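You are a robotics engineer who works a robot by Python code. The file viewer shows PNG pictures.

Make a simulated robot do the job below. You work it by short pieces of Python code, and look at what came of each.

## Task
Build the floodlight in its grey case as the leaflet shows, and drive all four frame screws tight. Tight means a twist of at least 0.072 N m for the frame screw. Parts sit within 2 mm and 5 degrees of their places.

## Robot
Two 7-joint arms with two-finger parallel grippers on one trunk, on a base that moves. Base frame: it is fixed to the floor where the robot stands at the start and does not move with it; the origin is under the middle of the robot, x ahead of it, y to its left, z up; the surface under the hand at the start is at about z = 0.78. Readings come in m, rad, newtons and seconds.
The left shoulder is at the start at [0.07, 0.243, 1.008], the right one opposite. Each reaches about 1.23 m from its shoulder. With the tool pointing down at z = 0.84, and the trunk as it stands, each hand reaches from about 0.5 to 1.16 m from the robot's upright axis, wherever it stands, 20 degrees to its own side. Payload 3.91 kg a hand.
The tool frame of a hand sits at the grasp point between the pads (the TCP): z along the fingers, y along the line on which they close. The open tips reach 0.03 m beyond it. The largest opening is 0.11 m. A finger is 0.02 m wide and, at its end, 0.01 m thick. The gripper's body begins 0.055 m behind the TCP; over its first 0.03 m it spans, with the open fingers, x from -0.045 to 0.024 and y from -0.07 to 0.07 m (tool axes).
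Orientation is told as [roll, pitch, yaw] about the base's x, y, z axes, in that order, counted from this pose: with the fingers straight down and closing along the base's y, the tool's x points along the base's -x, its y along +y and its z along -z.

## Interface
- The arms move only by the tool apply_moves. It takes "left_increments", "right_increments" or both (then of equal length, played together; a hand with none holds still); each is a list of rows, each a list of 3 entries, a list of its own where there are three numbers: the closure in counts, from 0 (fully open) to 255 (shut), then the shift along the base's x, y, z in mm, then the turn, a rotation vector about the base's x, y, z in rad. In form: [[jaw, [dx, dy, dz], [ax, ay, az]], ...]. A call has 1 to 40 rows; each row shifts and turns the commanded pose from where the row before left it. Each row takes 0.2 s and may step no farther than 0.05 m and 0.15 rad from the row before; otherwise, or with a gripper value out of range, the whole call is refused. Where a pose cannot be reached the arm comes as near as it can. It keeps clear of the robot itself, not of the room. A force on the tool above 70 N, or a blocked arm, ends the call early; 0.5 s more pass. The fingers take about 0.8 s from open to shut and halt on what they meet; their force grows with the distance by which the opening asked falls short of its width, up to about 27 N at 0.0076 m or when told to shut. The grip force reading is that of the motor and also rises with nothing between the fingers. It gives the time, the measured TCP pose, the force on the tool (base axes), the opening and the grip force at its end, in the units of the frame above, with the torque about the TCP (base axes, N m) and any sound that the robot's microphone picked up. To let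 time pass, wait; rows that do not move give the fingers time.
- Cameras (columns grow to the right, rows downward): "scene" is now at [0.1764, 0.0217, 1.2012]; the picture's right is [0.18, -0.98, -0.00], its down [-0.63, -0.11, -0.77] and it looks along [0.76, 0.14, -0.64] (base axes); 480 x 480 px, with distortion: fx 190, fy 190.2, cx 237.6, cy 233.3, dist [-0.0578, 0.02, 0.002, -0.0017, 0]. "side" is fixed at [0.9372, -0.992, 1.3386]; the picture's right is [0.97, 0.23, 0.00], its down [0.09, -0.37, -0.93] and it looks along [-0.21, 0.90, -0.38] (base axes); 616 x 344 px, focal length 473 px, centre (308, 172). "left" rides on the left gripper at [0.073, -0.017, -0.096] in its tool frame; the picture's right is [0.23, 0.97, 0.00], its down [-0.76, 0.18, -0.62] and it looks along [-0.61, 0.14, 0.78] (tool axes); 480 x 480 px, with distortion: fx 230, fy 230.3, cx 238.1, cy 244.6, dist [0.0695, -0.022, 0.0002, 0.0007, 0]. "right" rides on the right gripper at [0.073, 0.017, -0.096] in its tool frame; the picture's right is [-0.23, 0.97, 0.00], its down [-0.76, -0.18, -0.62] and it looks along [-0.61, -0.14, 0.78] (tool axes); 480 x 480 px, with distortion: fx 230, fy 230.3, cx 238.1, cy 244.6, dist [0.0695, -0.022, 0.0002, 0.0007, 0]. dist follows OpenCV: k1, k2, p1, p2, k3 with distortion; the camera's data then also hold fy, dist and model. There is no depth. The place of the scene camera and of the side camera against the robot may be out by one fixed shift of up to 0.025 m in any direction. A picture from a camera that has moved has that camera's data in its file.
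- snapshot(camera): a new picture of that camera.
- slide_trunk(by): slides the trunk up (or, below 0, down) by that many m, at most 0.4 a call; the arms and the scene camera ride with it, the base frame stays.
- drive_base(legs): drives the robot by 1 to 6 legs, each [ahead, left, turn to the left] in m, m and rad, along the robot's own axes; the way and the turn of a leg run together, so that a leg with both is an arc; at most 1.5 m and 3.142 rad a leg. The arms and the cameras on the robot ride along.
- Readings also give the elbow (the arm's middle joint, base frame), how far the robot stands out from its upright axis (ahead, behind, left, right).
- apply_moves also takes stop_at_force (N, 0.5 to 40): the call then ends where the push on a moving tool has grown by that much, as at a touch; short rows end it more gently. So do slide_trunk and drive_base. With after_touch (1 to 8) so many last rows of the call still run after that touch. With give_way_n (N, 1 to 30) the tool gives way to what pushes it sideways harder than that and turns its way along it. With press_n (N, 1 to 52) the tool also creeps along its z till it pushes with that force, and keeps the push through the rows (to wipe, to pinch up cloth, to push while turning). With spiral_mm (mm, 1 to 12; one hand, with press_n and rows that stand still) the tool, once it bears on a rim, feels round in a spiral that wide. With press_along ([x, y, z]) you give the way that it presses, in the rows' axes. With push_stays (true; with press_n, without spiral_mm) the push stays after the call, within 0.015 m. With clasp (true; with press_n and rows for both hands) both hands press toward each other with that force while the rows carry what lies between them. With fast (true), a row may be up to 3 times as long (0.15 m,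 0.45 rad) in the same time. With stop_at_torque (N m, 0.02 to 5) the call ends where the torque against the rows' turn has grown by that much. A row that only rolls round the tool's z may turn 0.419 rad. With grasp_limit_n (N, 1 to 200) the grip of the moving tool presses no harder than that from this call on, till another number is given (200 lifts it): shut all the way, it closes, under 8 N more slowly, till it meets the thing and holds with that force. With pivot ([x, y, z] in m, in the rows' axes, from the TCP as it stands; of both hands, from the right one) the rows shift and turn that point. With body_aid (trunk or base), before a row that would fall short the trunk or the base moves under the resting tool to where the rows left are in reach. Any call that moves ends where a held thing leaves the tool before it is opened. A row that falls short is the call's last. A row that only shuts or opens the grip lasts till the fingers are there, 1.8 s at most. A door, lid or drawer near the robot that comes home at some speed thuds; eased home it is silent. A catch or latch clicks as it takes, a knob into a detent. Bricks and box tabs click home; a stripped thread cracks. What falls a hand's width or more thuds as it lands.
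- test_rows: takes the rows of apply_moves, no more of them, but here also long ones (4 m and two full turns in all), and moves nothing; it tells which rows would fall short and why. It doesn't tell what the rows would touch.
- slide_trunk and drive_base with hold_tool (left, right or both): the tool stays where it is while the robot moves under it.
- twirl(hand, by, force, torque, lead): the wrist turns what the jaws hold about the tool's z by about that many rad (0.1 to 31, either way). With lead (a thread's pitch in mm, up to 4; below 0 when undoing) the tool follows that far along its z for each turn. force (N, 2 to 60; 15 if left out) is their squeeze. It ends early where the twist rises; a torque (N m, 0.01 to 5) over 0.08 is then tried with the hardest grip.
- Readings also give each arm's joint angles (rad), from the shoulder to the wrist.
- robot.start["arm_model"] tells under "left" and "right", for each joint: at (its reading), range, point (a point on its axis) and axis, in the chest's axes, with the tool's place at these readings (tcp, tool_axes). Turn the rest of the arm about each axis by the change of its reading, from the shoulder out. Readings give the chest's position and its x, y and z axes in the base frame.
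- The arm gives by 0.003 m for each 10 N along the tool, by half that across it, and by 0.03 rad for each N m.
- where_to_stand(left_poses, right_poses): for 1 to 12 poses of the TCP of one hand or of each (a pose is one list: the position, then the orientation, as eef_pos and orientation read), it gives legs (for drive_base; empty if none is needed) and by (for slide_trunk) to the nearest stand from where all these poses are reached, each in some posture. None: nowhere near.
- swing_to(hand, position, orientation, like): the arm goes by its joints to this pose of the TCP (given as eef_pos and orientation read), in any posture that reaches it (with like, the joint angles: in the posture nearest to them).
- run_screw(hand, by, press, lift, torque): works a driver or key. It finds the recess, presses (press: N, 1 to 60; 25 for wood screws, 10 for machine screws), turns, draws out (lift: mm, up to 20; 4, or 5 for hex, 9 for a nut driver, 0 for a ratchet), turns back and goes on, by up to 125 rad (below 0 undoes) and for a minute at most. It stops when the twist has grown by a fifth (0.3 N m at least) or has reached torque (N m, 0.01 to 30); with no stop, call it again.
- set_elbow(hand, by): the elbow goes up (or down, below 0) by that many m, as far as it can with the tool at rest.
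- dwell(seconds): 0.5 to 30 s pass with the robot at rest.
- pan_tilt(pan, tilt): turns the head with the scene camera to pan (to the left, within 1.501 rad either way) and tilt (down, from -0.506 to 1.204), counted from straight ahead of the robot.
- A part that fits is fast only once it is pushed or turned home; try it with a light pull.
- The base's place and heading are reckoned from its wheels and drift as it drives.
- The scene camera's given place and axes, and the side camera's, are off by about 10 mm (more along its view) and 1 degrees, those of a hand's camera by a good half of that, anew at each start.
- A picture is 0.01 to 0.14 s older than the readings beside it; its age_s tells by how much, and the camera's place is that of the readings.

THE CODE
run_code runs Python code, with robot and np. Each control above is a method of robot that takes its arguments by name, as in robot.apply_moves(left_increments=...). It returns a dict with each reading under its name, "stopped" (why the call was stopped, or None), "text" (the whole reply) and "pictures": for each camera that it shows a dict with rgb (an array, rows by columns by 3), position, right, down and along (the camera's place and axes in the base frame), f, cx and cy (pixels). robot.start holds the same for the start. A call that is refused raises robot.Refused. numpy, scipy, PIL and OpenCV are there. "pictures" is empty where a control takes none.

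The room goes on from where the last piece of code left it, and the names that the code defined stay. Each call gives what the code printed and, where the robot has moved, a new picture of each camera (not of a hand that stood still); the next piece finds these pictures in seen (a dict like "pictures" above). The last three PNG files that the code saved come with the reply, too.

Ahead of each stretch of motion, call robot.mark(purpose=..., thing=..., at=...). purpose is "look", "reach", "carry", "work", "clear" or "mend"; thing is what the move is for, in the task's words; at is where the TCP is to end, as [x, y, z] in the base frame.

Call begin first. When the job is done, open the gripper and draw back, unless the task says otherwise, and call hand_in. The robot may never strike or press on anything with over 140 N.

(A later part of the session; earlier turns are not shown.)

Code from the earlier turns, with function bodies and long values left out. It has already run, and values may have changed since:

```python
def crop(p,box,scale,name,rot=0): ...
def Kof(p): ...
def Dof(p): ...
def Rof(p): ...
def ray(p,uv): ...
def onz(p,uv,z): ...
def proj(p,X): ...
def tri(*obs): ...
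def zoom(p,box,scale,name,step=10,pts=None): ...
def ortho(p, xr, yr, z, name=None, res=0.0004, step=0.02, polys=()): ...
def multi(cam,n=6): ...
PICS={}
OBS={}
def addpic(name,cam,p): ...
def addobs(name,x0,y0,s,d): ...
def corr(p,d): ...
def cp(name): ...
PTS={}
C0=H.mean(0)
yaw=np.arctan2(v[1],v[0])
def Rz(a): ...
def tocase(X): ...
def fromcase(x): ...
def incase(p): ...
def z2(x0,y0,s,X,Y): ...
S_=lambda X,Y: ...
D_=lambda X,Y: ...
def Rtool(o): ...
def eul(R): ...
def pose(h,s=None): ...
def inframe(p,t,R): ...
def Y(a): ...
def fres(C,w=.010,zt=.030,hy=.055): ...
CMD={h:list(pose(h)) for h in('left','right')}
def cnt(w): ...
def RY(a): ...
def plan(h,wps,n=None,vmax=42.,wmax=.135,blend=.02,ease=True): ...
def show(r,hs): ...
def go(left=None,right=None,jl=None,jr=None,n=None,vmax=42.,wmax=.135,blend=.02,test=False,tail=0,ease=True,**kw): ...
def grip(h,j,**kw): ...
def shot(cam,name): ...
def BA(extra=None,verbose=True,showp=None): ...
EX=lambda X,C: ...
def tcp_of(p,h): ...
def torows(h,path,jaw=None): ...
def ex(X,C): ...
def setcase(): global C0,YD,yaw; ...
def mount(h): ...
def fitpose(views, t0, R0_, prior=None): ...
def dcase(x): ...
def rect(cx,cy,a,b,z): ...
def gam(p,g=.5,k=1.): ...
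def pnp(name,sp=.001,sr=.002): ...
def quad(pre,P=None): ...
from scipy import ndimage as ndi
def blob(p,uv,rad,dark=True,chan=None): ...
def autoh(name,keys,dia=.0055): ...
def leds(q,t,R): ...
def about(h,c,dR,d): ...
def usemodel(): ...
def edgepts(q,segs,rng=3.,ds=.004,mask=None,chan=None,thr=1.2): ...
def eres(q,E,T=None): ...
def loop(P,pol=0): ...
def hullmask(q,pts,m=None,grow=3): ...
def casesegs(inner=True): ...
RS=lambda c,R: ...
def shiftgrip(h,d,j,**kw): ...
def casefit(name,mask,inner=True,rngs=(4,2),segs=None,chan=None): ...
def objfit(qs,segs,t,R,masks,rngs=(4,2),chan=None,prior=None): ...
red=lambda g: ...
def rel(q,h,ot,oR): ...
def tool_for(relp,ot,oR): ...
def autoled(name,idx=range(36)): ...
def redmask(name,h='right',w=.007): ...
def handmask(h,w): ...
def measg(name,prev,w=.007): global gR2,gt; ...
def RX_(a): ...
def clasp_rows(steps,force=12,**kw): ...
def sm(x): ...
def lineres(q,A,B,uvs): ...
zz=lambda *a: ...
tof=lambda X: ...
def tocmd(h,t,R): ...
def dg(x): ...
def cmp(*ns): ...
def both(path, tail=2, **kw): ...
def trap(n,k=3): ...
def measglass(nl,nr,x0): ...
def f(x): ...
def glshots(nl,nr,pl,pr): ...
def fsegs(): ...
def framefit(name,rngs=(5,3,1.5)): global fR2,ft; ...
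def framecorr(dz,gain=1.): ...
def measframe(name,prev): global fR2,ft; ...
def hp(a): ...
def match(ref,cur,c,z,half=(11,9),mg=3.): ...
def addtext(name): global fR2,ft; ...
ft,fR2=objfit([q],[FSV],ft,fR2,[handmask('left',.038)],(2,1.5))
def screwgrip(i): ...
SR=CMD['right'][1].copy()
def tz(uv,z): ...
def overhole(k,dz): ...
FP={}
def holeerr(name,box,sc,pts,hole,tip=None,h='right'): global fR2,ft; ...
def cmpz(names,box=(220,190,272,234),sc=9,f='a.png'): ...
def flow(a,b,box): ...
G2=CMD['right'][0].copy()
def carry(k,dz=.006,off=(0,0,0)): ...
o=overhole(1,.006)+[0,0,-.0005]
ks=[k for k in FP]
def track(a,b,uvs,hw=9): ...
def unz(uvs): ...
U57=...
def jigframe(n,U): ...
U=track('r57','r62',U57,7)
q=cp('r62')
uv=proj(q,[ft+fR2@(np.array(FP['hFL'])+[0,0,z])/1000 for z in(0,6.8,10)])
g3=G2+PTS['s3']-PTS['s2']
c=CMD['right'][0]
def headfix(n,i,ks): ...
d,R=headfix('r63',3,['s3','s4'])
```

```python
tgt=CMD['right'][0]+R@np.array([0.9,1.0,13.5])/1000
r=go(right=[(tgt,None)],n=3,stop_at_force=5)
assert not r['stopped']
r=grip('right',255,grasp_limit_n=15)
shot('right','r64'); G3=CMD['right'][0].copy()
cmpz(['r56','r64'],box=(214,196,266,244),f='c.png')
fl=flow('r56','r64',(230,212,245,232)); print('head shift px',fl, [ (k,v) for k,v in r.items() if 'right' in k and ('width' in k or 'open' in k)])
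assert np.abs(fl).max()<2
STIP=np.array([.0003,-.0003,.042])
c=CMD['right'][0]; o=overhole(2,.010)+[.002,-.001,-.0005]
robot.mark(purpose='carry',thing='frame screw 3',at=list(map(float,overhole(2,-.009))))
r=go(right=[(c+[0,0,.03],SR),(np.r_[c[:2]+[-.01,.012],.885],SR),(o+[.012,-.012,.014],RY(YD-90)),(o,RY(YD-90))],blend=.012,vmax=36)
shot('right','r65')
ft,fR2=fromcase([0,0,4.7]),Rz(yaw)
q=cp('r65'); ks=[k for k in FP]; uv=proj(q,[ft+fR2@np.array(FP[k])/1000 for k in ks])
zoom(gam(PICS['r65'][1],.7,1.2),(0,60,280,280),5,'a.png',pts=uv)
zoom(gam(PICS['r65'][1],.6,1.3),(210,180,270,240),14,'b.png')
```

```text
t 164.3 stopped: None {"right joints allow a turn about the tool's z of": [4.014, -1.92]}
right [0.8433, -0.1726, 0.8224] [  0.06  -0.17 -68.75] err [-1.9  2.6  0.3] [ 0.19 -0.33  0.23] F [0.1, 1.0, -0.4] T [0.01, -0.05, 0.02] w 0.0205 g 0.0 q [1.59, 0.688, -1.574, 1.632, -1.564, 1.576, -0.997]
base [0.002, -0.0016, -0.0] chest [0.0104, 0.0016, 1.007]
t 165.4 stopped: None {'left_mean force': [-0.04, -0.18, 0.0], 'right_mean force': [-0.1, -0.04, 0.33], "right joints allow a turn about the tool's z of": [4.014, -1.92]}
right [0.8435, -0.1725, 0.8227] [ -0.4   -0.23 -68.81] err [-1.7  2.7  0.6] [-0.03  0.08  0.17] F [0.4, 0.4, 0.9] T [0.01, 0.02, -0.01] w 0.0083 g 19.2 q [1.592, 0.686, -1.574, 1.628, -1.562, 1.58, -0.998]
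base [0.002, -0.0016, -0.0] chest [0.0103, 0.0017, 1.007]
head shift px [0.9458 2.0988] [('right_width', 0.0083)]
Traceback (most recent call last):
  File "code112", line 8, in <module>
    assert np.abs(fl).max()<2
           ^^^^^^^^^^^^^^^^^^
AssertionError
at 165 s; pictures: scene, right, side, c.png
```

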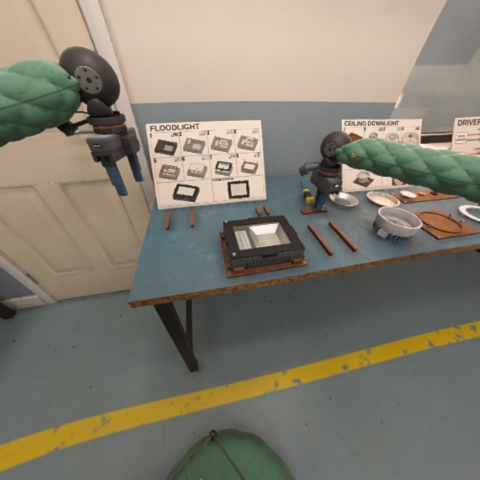

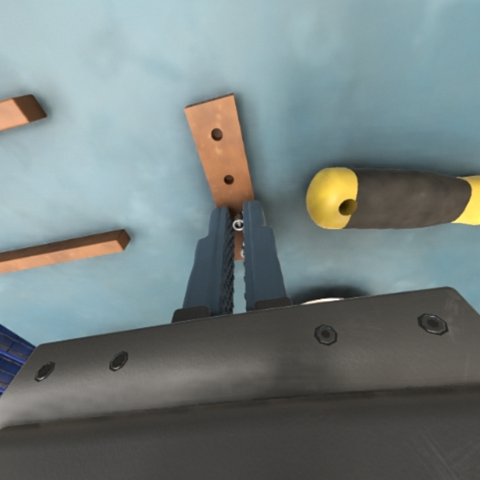

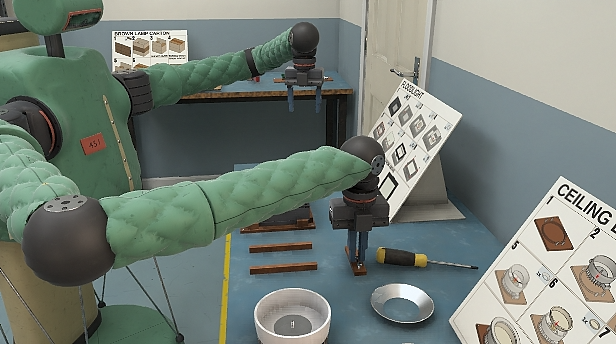

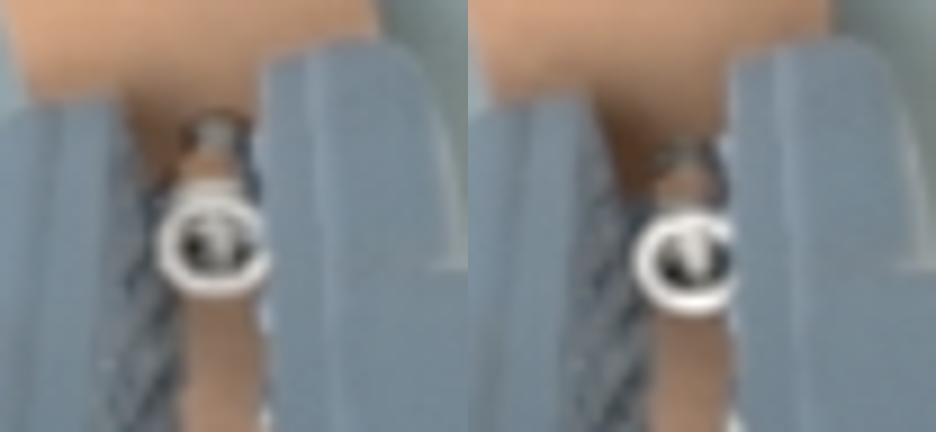

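```python
STIP=np.array([-.0016,-.0003,.042])
c=CMD['right'][0]; o=overhole(2,.010)+[.002,-.001,-.0005]
robot.mark(purpose='carry',thing='frame screw 3',at=list(map(float,overhole(2,-.009))))
r=go(right=[(c+[0,0,.03],SR),(np.r_[c[:2]+[-.01,.012],.885],SR),(o+[.012,-.012,.014],RY(YD-90)),(o,RY(YD-90))],blend=.012,vmax=36)
shot('right','r65')
ft,fR2=fromcase([0,0,4.7]),Rz(yaw)
q=cp('r65'); ks=[k for k in FP]; uv=proj(q,[ft+fR2@np.array(FP[k])/1000 for k in ks])
zoom(gam(PICS['r65'][1],.7,1.2),(0,60,280,280),5,'a.png',pts=uv)
zoom(gam(PICS['r65'][1],.6,1.3),(210,180,270,240),14,'b.png')
```

```text
t 167.7 stopped: None {"right joints allow a turn about the tool's z of": [3.665, -2.269]}
right [0.7046, -0.0362, 0.8843] [ -0.06  -0.06 -68.81] err [0.5 1.4 0.6] [-0.07  0.03  0.14] F [0.0, 0.7, 0.0] T [-0.03, -0.05, -0.01] w 0.0083 g 19.2 q [1.642, 0.592, -1.524, 1.915, -1.492, 1.63, -0.613]
base [0.002, -0.0016, -0.0] chest [0.0088, 0.0032, 1.01]
at 168 s; pictures: scene, right, side, a.png, b.png
```

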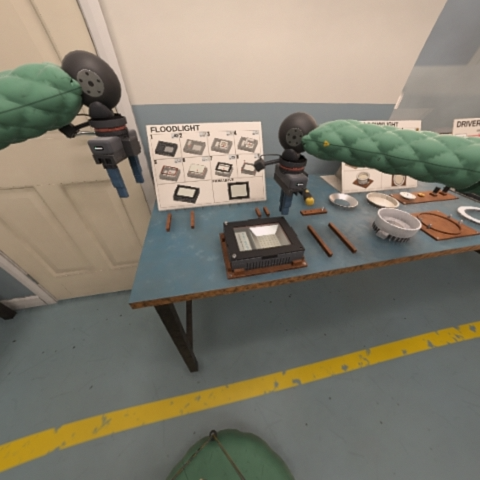

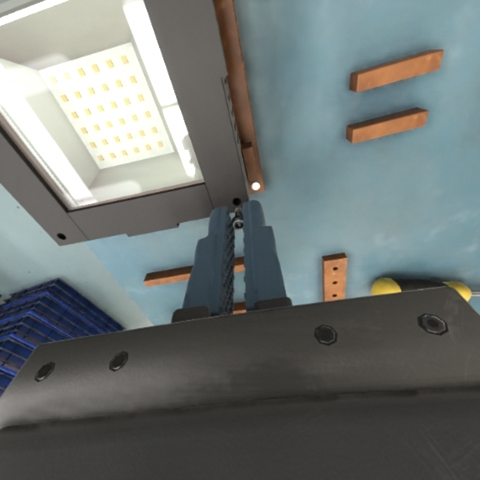

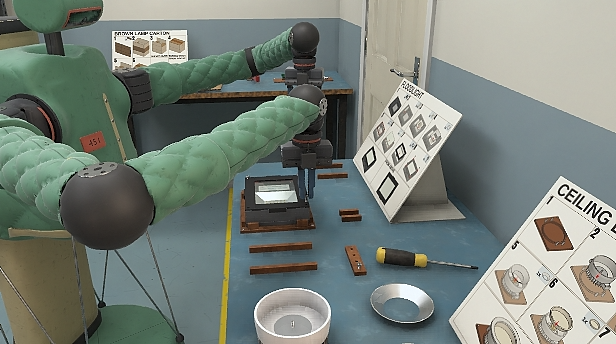

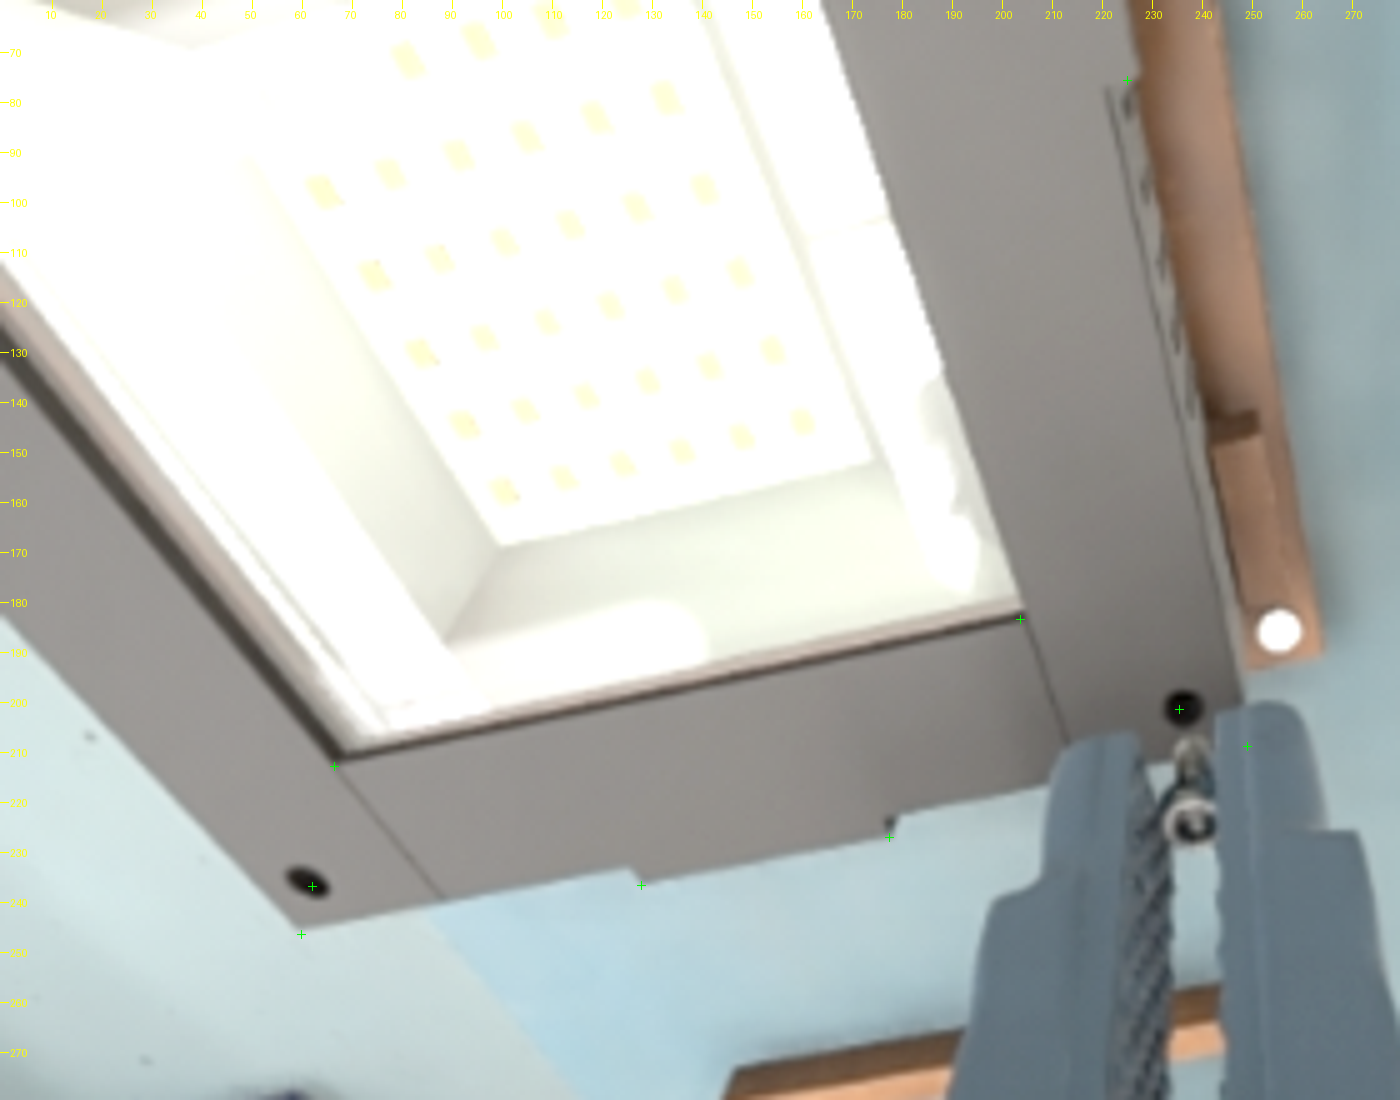

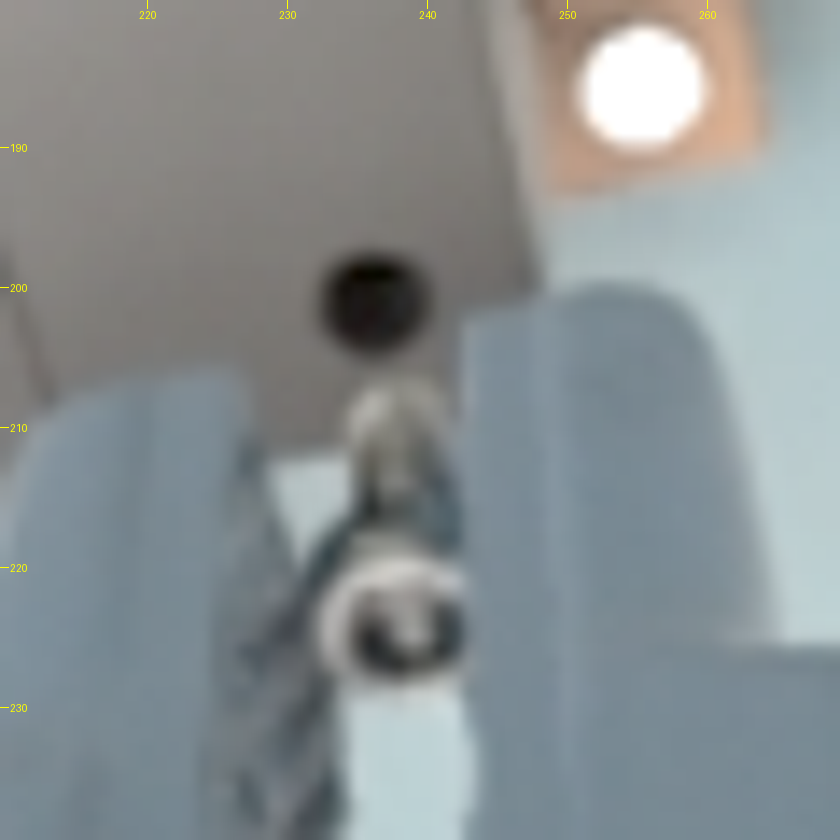

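```python
STIP=tz((237.9,209.5),.0415); print(STIP)
P65={'hFR':(1183,708),'hNR':(307,881),'wNR':(334,762),'wFR':(1026,617),'sFR':(894,836),'sNR':(640,885),'oNR':(299,931),'lFR':(1141,76)}
U65={k:z2(0,60,5,*u) for k,u in P65.items()}
e=holeerr('r65',(0,60),5,P65,'hFR')
q=cp('r65')
for i in range(36):
    uv=proj(q,[PTS['L%d'%i]])[0]
    for _ in range(2): uv,rad=blob(PICS['r65'][1],uv,5,dark=True,chan=lambda g:g[...,2])
    OBS[('r65','L%d'%i)]=uv
q=pnp('r65',.0015,.002)
print({k:(tocase(onz(q,u,C0[2]+.0047))-FP[k])[:2].round(1).tolist() for k,u in U65.items()}, tocase(onz(q,(255.3,185.7),PTS['jFR'][2])))
```

```text
[-0.0009 -0.0006  0.0415]
fit rms px 0.24418943904723986
frame [1.3752 0.6322 5.1794] [-0.0485  0.0959 -0.3907] tip-hole [ 0.7933 -0.8371  9.9592]
r65 pnp [-0.5  0.5  1.   0.2  0.3 -1.7] {'L0': 0.1, 'L1': 0.0, 'L2': 0.1, 'L3': 0.1, 'L4': 0.0, 'L5': 0.1, 'L6': 0.1, 'L7': 0.0, 'L8': 0.1, 'L9': 0.1, 'L10': 0.0, 'L11': 0.4, 'L12': 0.1, 'L13': 0.0, 'L14': 0.1, 'L15': 0.0, 'L16': 0.1, 'L17': 0.1, 'L18': 0.1, 'L19': 0.0, 'L20': 0.0, 'L21': 0.0, 'L22': 0.1, 'L23': 0.0, 'L24': 0.1, 'L25': 0.1, 'L26': 0.0, 'L27': 0.0, 'L28': 0.1, 'L29': 0.1, 'L30': 0.2, 'L31': 0.1, 'L32': 0.1, 'L33': 0.1, 'L34': 0.1, 'L35': 0.2}
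{'hFR': [-0.2, -0.4], 'hNR': [-0.4, 0.2], 'wNR': [0.1, -0.2], 'wFR': [0.2, -0.5], 'sFR': [0.3, -0.6], 'sNR': [-0.6, -0.5], 'oNR': [-0.2, -0.2], 'lFR': [0.6, -0.8]} [  80.3886 -101.6534  -42.9398]
at 168 s; pictures: none, as the robot has not moved
```

```python
r=go(right=[(CMD['right'][0]+dcase([-0.7,0.9,-8.0]),None)],n=3,stop_at_force=3)
shot('right','r66'); U=track('r65','r66',{k:u for k,u in U65.items() if k!='hFR'},7); print(list(U))
e=holeerr('r66',(0,0),1,unz(U),'hFR'); print(proj(cp('r66'),[ft+fR2@np.array(FP['hFR'])/1000]))
cmpz(['r65','r66'],box=(210,180,270,240),sc=11)
```

```text
t 169.1 stopped: stopped in row 3 (right hand): the force on the tool changed by as much as was asked; the commanded pose now lies on the row's line, as far along as the tool got {"right joints allow a turn about the tool's z of": [3.665, -2.269], 'stopped in row 3 (right hand)': "the force on the tool changed by as much as was asked; the commanded pose now lies on the row's line, as far along as the tool got"}
right [0.7049, -0.0368, 0.8762] [ -0.06  -0.06 -68.81] err [0. 0. 0.] [0. 0. 0.] F [0.8, -0.8, 1.4] T [-0.04, 0.0, 0.02] w 0.0083 g 19.0 q [1.634, 0.592, -1.527, 1.916, -1.501, 1.623, -0.614]
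base [0.002, -0.0016, -0.0] chest [0.0086, 0.0032, 1.01]
['hNR', 'wFR', 'sFR', 'sNR', 'oNR', 'lFR']
fit rms px 0.1975397932571373
frame [2.3813 0.9043 4.3068] [-0.0241  0.0154 -0.3914] tip-hole [ 0.0282 -1.0627  1.5446]
[[237.5108 206.9286]]
at 169 s; pictures: scene, right, side, a.png
```

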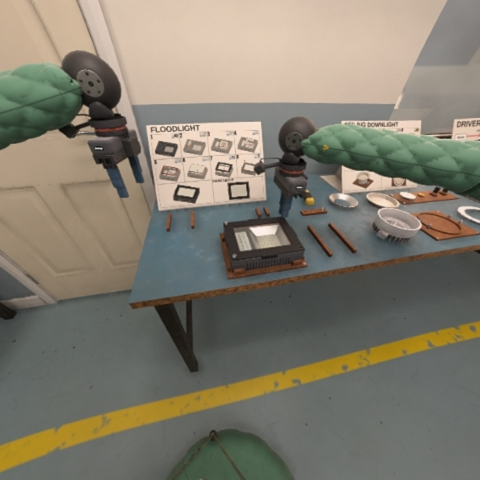

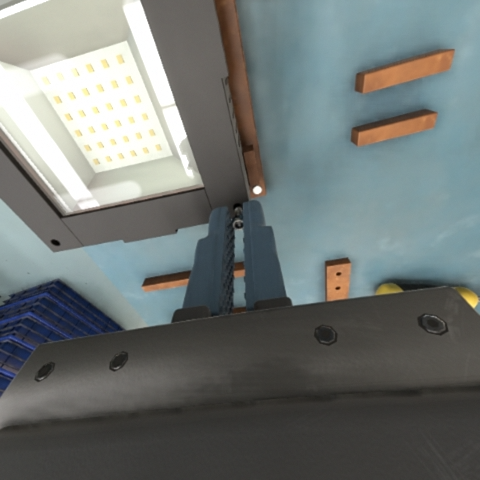

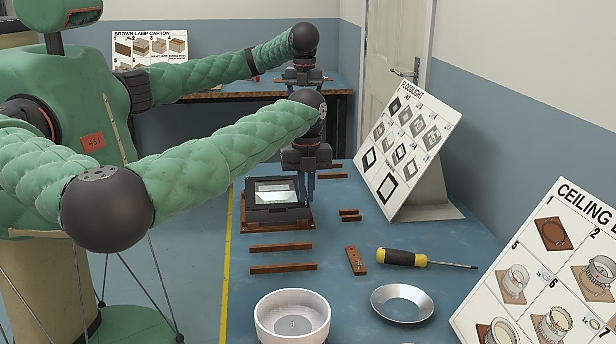

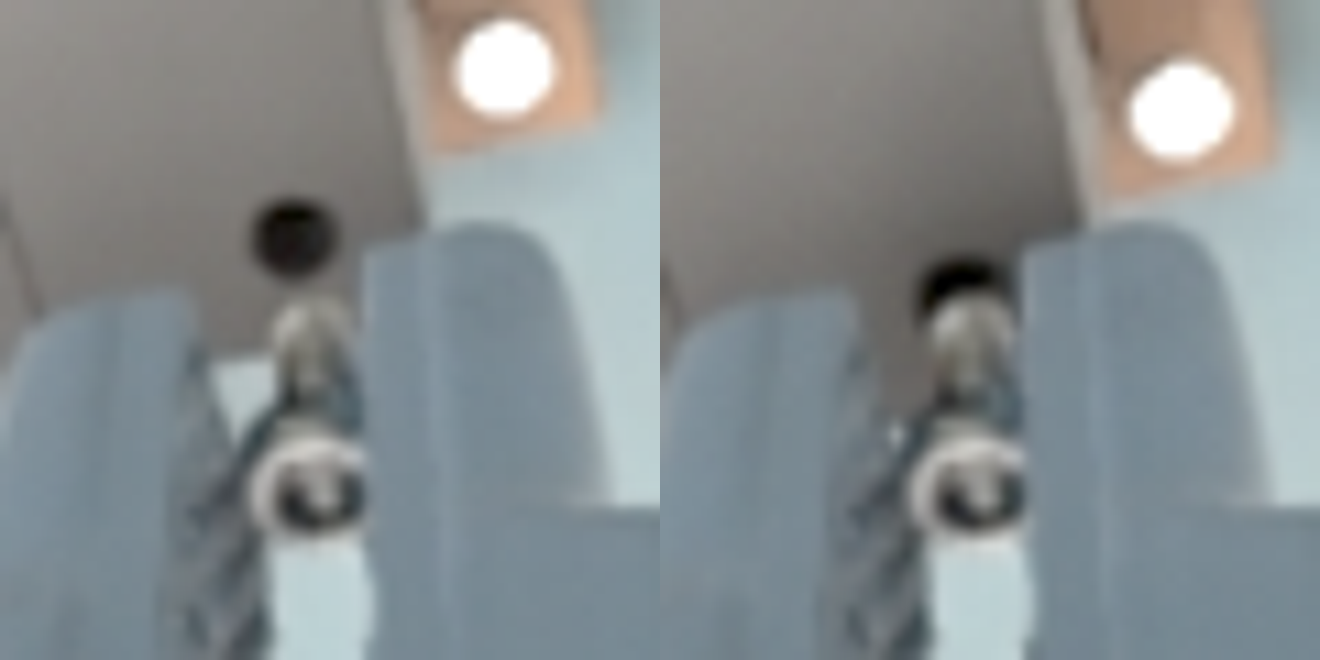

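```python
STIP=tz((238.0,209.5),.0425)
r=go(right=[(CMD['right'][0]+dcase([-0.1,1.6,0.7]),None)],n=1)
shot('right','r67'); U=track('r65','r67',{k:u for k,u in U65.items() if k!='hFR'},7); print(list(U))
e=holeerr('r67',(0,0),1,unz(U),'hFR'); print(proj(cp('r67'),[ft+fR2@np.array(FP['hFR'])/1000]))
cmpz(['r66','r67'],box=(210,180,270,240),sc=11)
```

```text
t 169.4 stopped: None {"right joints allow a turn about the tool's z of": [3.665, -2.269]}
right [0.7022, -0.0369, 0.8769] [ -0.06  -0.06 -68.81] err [-2.  -1.6  0. ] [0. 0. 0.] F [0.3, -0.5, 0.1] T [0.01, 0.01, 0.02] w 0.0083 g 19.3 q [1.634, 0.592, -1.527, 1.918, -1.501, 1.625, -0.611]
base [0.002, -0.0016, -0.0] chest [0.0088, 0.0032, 1.0099]
['hNR', 'wNR', 'wFR', 'sFR', 'sNR', 'oNR', 'lFR']
fit rms px 0.20905616037527966
frame [0.5963 0.4085 5.227 ] [-0.0659  0.0548 -0.204 ] tip-hole [-0.0893 -1.203   0.8731]
[[237.7308 207.2362]]
at 169 s; pictures: scene, side, a.png
```

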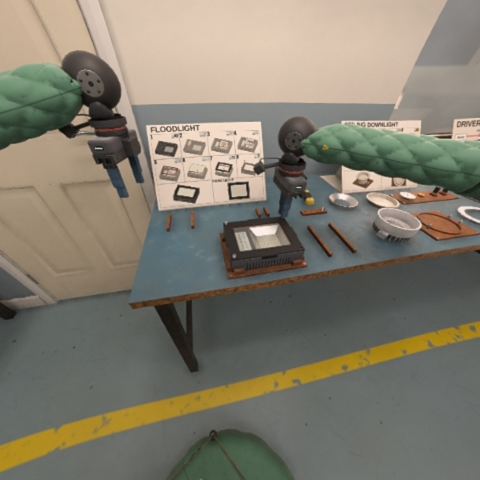

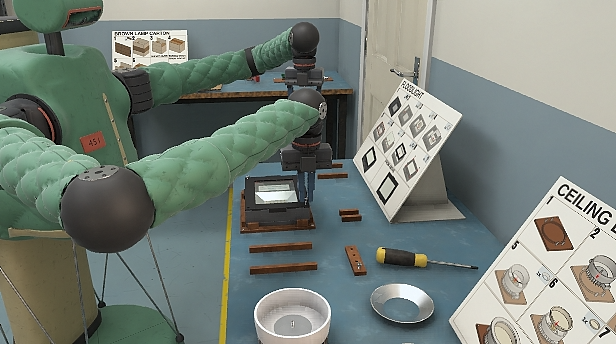

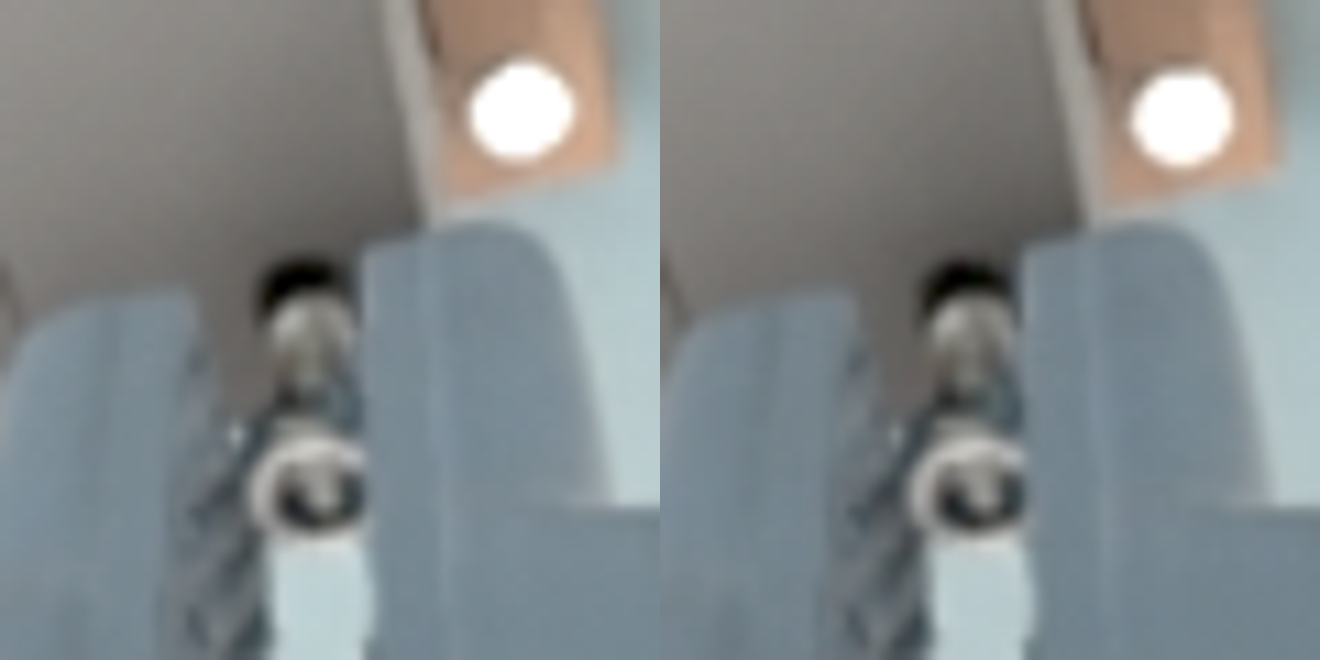

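```python
r=go(right=[(CMD['right'][0]+dcase([-0.1,1.1,0.0]),None)],n=1)
shot('right','r68'); U=track('r65','r68',{k:u for k,u in U65.items() if k!='hFR'},7); print(list(U))
e=holeerr('r68',(0,0),1,unz(U),'hFR'); print(proj(cp('r68'),[ft+fR2@np.array(FP['hFR'])/1000]))
cmpz(['r67','r68'],box=(210,180,270,240),sc=11)
```

```text
t 169.9 stopped: None {"right joints allow a turn about the tool's z of": [3.665, -2.269]}
right [0.7013, -0.0355, 0.8779] [ -0.06  -0.06 -68.81] err [-2.4 -1.1  1. ] [0. 0. 0.] F [0.0, 0.2, 0.7] T [-0.03, 0.01, -0.01] w 0.0083 g 18.6 q [1.634, 0.59, -1.527, 1.92, -1.501, 1.623, -0.607]
base [0.002, -0.0016, -0.0] chest [0.0088, 0.0033, 1.01]
['hNR', 'wNR', 'wFR', 'sFR', 'sNR', 'oNR', 'lFR']
fit rms px 0.2191600196853305
frame [-0.3113  0.4305  4.165 ] [-0.0685  0.0137 -0.2719] tip-hole [-0.6505  0.3739  1.5516]
[[239.0863 208.6123]]
at 170 s; pictures: scene, side, a.png
```

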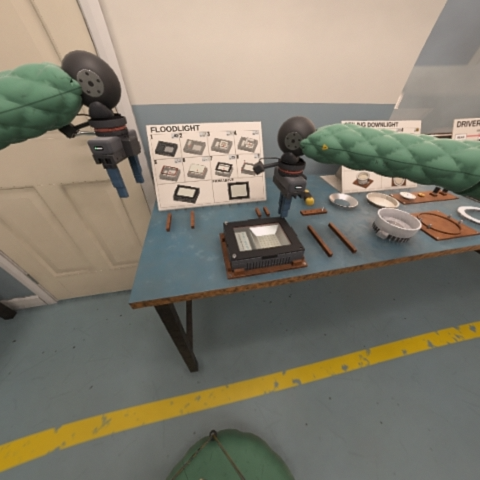

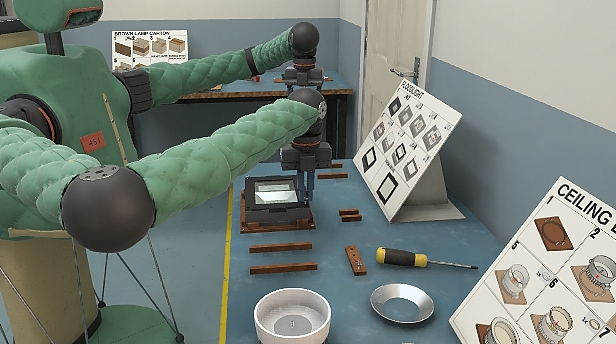

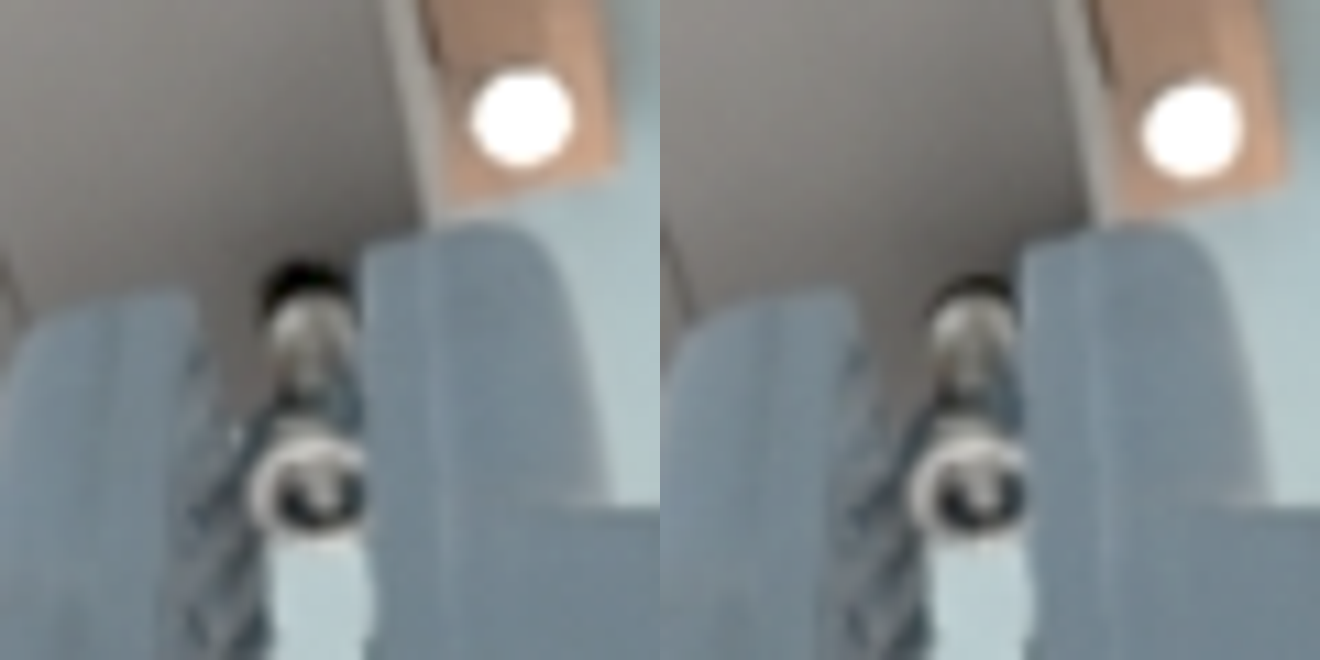

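```python
c=CMD['right'][0]
r=go(right=[(c+dcase([0.2,0,-1.0]),None),(c+dcase([0.2,0.1,-11.8]),None)],n=7,ease=False,blend=0,tail=1,stop_at_force=4)
shot('right','r69'); U=track('r65','r69',{k:u for k,u in U65.items() if k!='hFR'},7); print(list(U))
e=holeerr('r69',(0,0),1,unz(U),'hFR'); print(proj(cp('r69'),[ft+fR2@np.array(FP['hFR'])/1000]))
cmpz(['r68','r69'],box=(210,180,270,240),sc=11)
```

```text
t 172.2 stopped: stopped in row 8 (right hand): the force on the tool changed by as much as was asked; the commanded pose now lies on the row's line, as far along as the tool got {"right joints allow a turn about the tool's z of": [3.665, -2.269], 'stopped in row 8 (right hand)': "the force on the tool changed by as much as was asked; the commanded pose now lies on the row's line, as far along as the tool got"}
right [0.7007, -0.0335, 0.8656] [  0.17  -0.23 -68.75] err [0. 0. 0.] [0. 0. 0.] F [-0.2, -0.7, 0.4] T [-0.03, 0.0, 0.0] w 0.0083 g 19.5 q [1.623, 0.59, -1.534, 1.925, -1.522, 1.613, -0.606]
base [0.002, -0.0016, -0.0] chest [0.0087, 0.0033, 1.01]
['hNR', 'wNR', 'wFR', 'sFR', 'sNR', 'oNR', 'lFR']
fit rms px 0.220904137704149
frame [ 0.6334 -0.3543  6.017 ] [-0.1049  0.0957 -0.1429] tip-hole [-0.6806  1.004  -9.8495]
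[[239.4525 218.5614]]
at 172 s; pictures: scene, right, side, a.png
```

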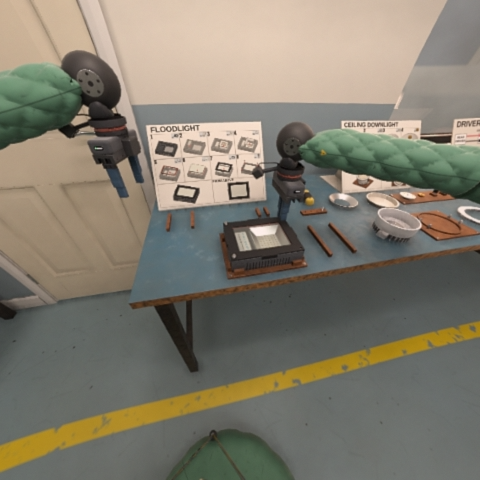

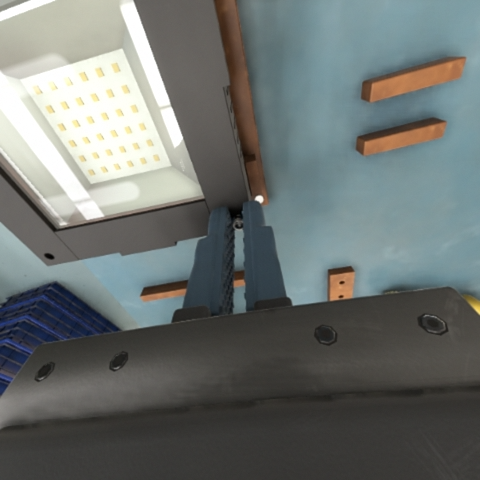

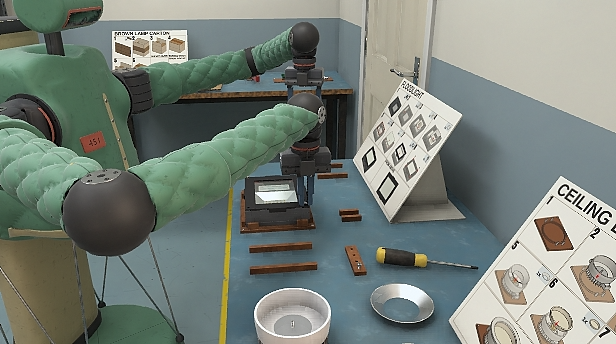

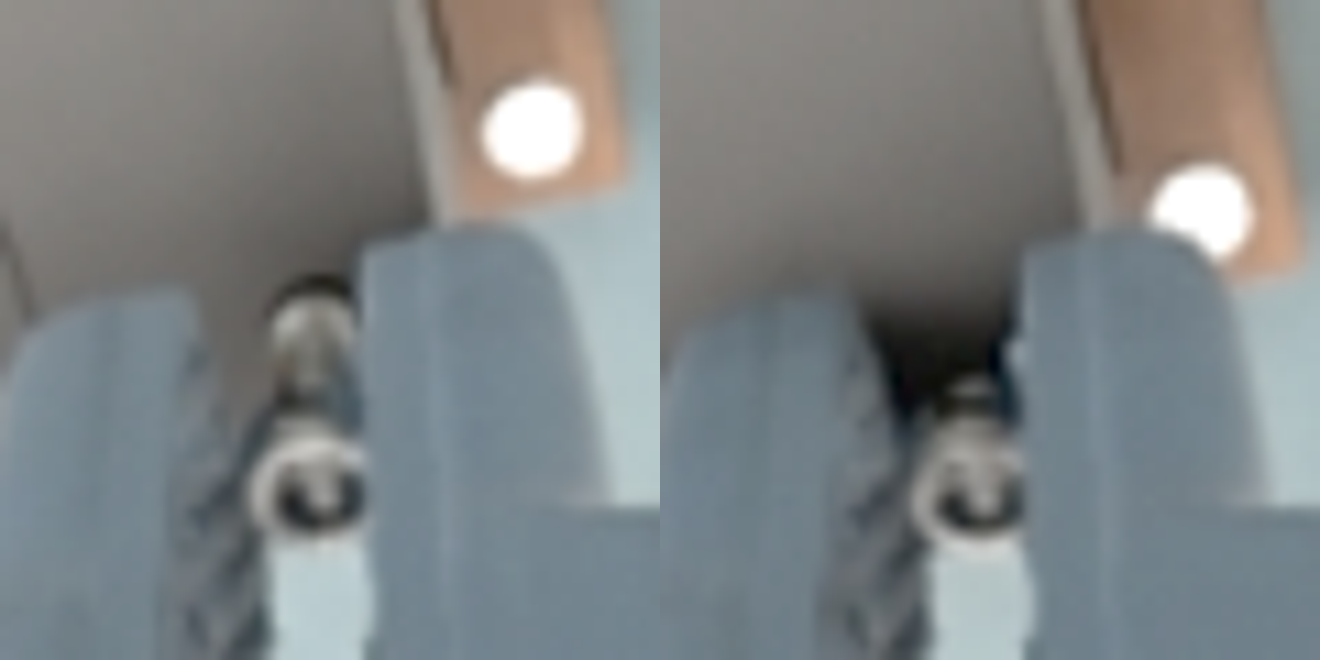

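```python
c=CMD['right'][0]
robot.mark(purpose='clear',thing='frame screw 3',at=list(map(float,c+[0,0,.02])))
r=grip('right',cnt(20))
shot('right','r70'); cmpz(['r69','r70'],box=(210,190,270,250),sc=9,f='b.png')
g4=G3+PTS['s4']-PTS['s3']+dcase([0,-1,0])
robot.mark(purpose='reach',thing='frame screw 4',at=list(map(float,g4)))
r=go(right=[(c+[0,0,.022],None),(np.r_[g4[:2]+[-.018,.018],.872],SR),(g4+[0,0,.014],SR)],blend=.015)
shot('right','r71')
d,R=headfix('r71',4,['s4'])
```

```text
t 172.7 stopped: None {'left_mean force': [0.3, 0.18, -0.49], 'right_mean force': [0.1, 0.18, 0.99], "right joints allow a turn about the tool's z of": [3.665, -2.269]}
right [0.7009, -0.0337, 0.8656] [  0.11  -0.23 -68.75] err [ 0.2 -0.2  0. ] [-0.02  0.05 -0.  ] F [0.0, 0.1, 1.5] T [0.0, 0.01, 0.01] w 0.0199 g 0.0 q [1.621, 0.59, -1.534, 1.923, -1.52, 1.613, -0.606]
base [0.002, -0.0016, -0.0] chest [0.0087, 0.0033, 1.01]
t 174.9 stopped: None {"right joints allow a turn about the tool's z of": [4.014, -1.92]}
right [0.8542, -0.1992, 0.8342] [ -0.06  -0.06 -69.27] err [ 0.2 -0.1 -1.8] [ 0.25 -0.18 -0.28] F [-1.2, 0.1, -0.4] T [0.02, 0.01, -0.01] w 0.02 g 0.0 q [1.587, 0.71, -1.552, 1.604, -1.562, 1.595, -1.038]
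base [0.002, -0.0016, -0.0] chest [0.0103, 0.0015, 1.0093]
s4 (np.float64(145.15991496500806), np.float64(0.25), np.float64(0.0))
r71 pnp [-0.1  0.  -0.   0.  -0.1 -0. ] {'s4': 0.0}
head in tool [ 1.2584 -1.6501 39.941 ]
at 175 s; pictures: scene, right, side, b.png, a.png
```

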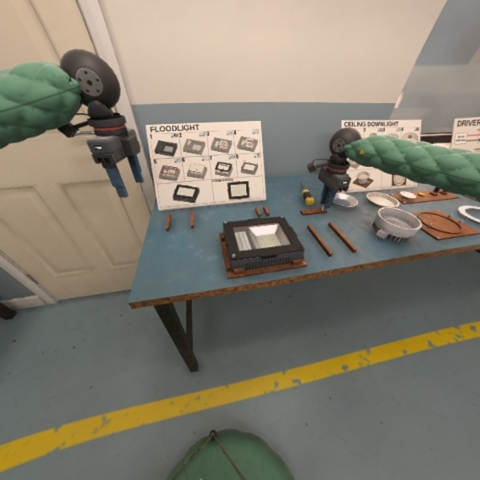

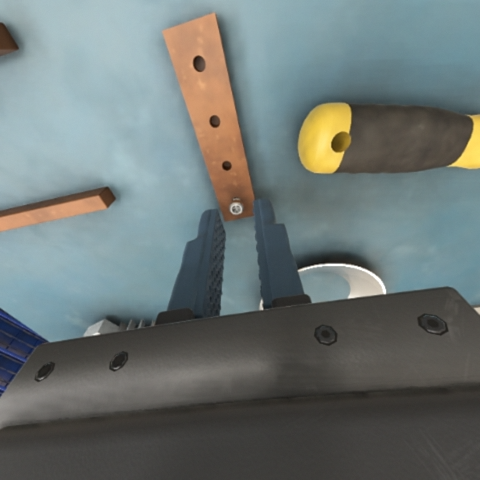

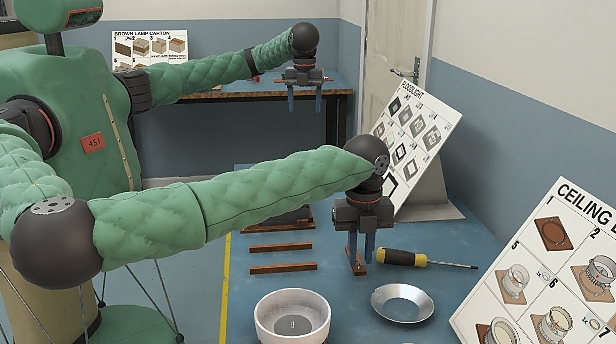

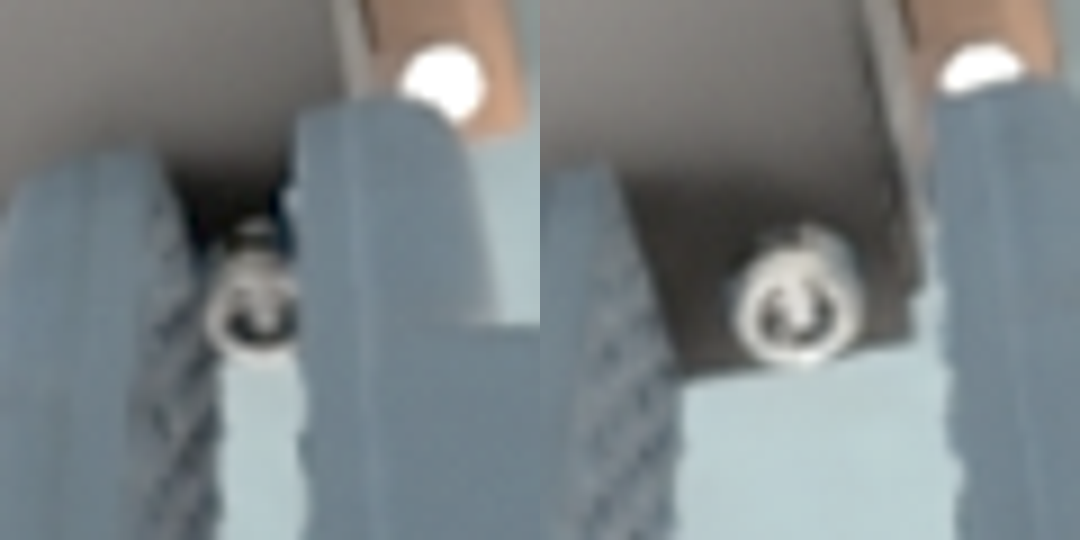

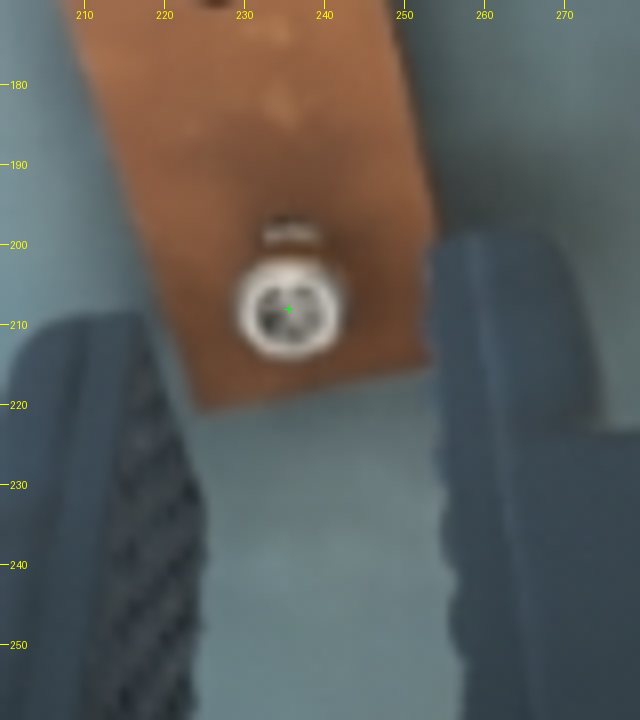

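```python
tgt=CMD['right'][0]+R@np.array([1.3,-1.2,12.2])/1000
r=go(right=[(tgt,None)],n=3,stop_at_force=5)
assert not r['stopped']
r=grip('right',255,grasp_limit_n=15)
shot('right','r72')
cmpz(['r56','r72'],box=(214,196,266,244),f='c.png')
fl=flow('r56','r72',(230,212,245,232)); print('head shift px',fl)
assert np.abs(fl).max()<3.5 and .0075<r['right_width']<.009
STIP=tz((238.1,207.4+fl[1]),.0425)
c=CMD['right'][0]; o=overhole(3,.007)+[.001,-.001,-.0005]
robot.mark(purpose='carry',thing='frame screw 4',at=list(map(float,overhole(3,-.009))))
r=go(right=[(c+[0,0,.03],SR),(np.r_[c[:2]+[-.014,.006],.885],SR),(o+[.016,-.008,.014],RY(YD-90)),(o,RY(YD-90))],blend=.012,vmax=36)
shot('right','r73')
ft,fR2=fromcase([0,0,4.7]),Rz(yaw)
q=cp('r73'); ks=[k for k in FP]; uv=proj(q,[ft+fR2@np.array(FP[k])/1000 for k in ks])
zoom(gam(PICS['r73'][1],.7,1.2),(190,60,480,240),5,'a.png',pts=uv)
zoom(gam(PICS['r73'][1],.6,1.3),(210,180,270,240),14,'b.png')
```

```text
t 175.9 stopped: None {"right joints allow a turn about the tool's z of": [4.014, -1.92]}
right [0.8524, -0.1981, 0.8248] [ -0.06  -0.17 -69.27] err [-0.   0.2  1. ] [ 0.15 -0.22 -0.28] F [0.5, -0.8, -0.5] T [0.0, 0.02, 0.0] w 0.02 g 0.0 q [1.576, 0.712, -1.557, 1.611, -1.573, 1.583, -1.033]
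base [0.002, -0.0016, -0.0] chest [0.0102, 0.0016, 1.0092]
t 177.1 stopped: None {'left_mean force': [0.05, 0.23, 0.12], 'right_mean force': [0.06, -0.29, -0.18], "right joints allow a turn about the tool's z of": [4.014, -1.92]}
right [0.8529, -0.1982, 0.8248] [ -0.29  -0.23 -69.27] err [0.5 0.1 1. ] [ 0.01 -0.03 -0.28] F [-1.5, -1.0, -0.2] T [0.01, 0.02, 0.01] w 0.0085 g 20.7 q [1.576, 0.71, -1.557, 1.609, -1.573, 1.587, -1.033]
base [0.002, -0.0016, -0.0] chest [0.0101, 0.0016, 1.0093]
head shift px [-0.1631 -2.5981]
t 179.9 stopped: None {"right joints allow a turn about the tool's z of": [3.491, -2.443]}
right [0.5794, -0.0913, 0.8823] [  0.11   0.11 -69.21] err [ 0.6 -1.7  1.1] [ 0.15 -0.07 -0.26] F [-0.1, -0.5, 0.5] T [0.01, -0.03, -0.01] w 0.0085 g 20.3 q [1.637, 0.754, -1.501, 2.227, -1.471, 1.628, -0.454]
base [0.002, -0.0016, -0.0] chest [0.0085, 0.002, 1.0123]
at 180 s; pictures: scene, right, side, c.png, a.png, b.png
```

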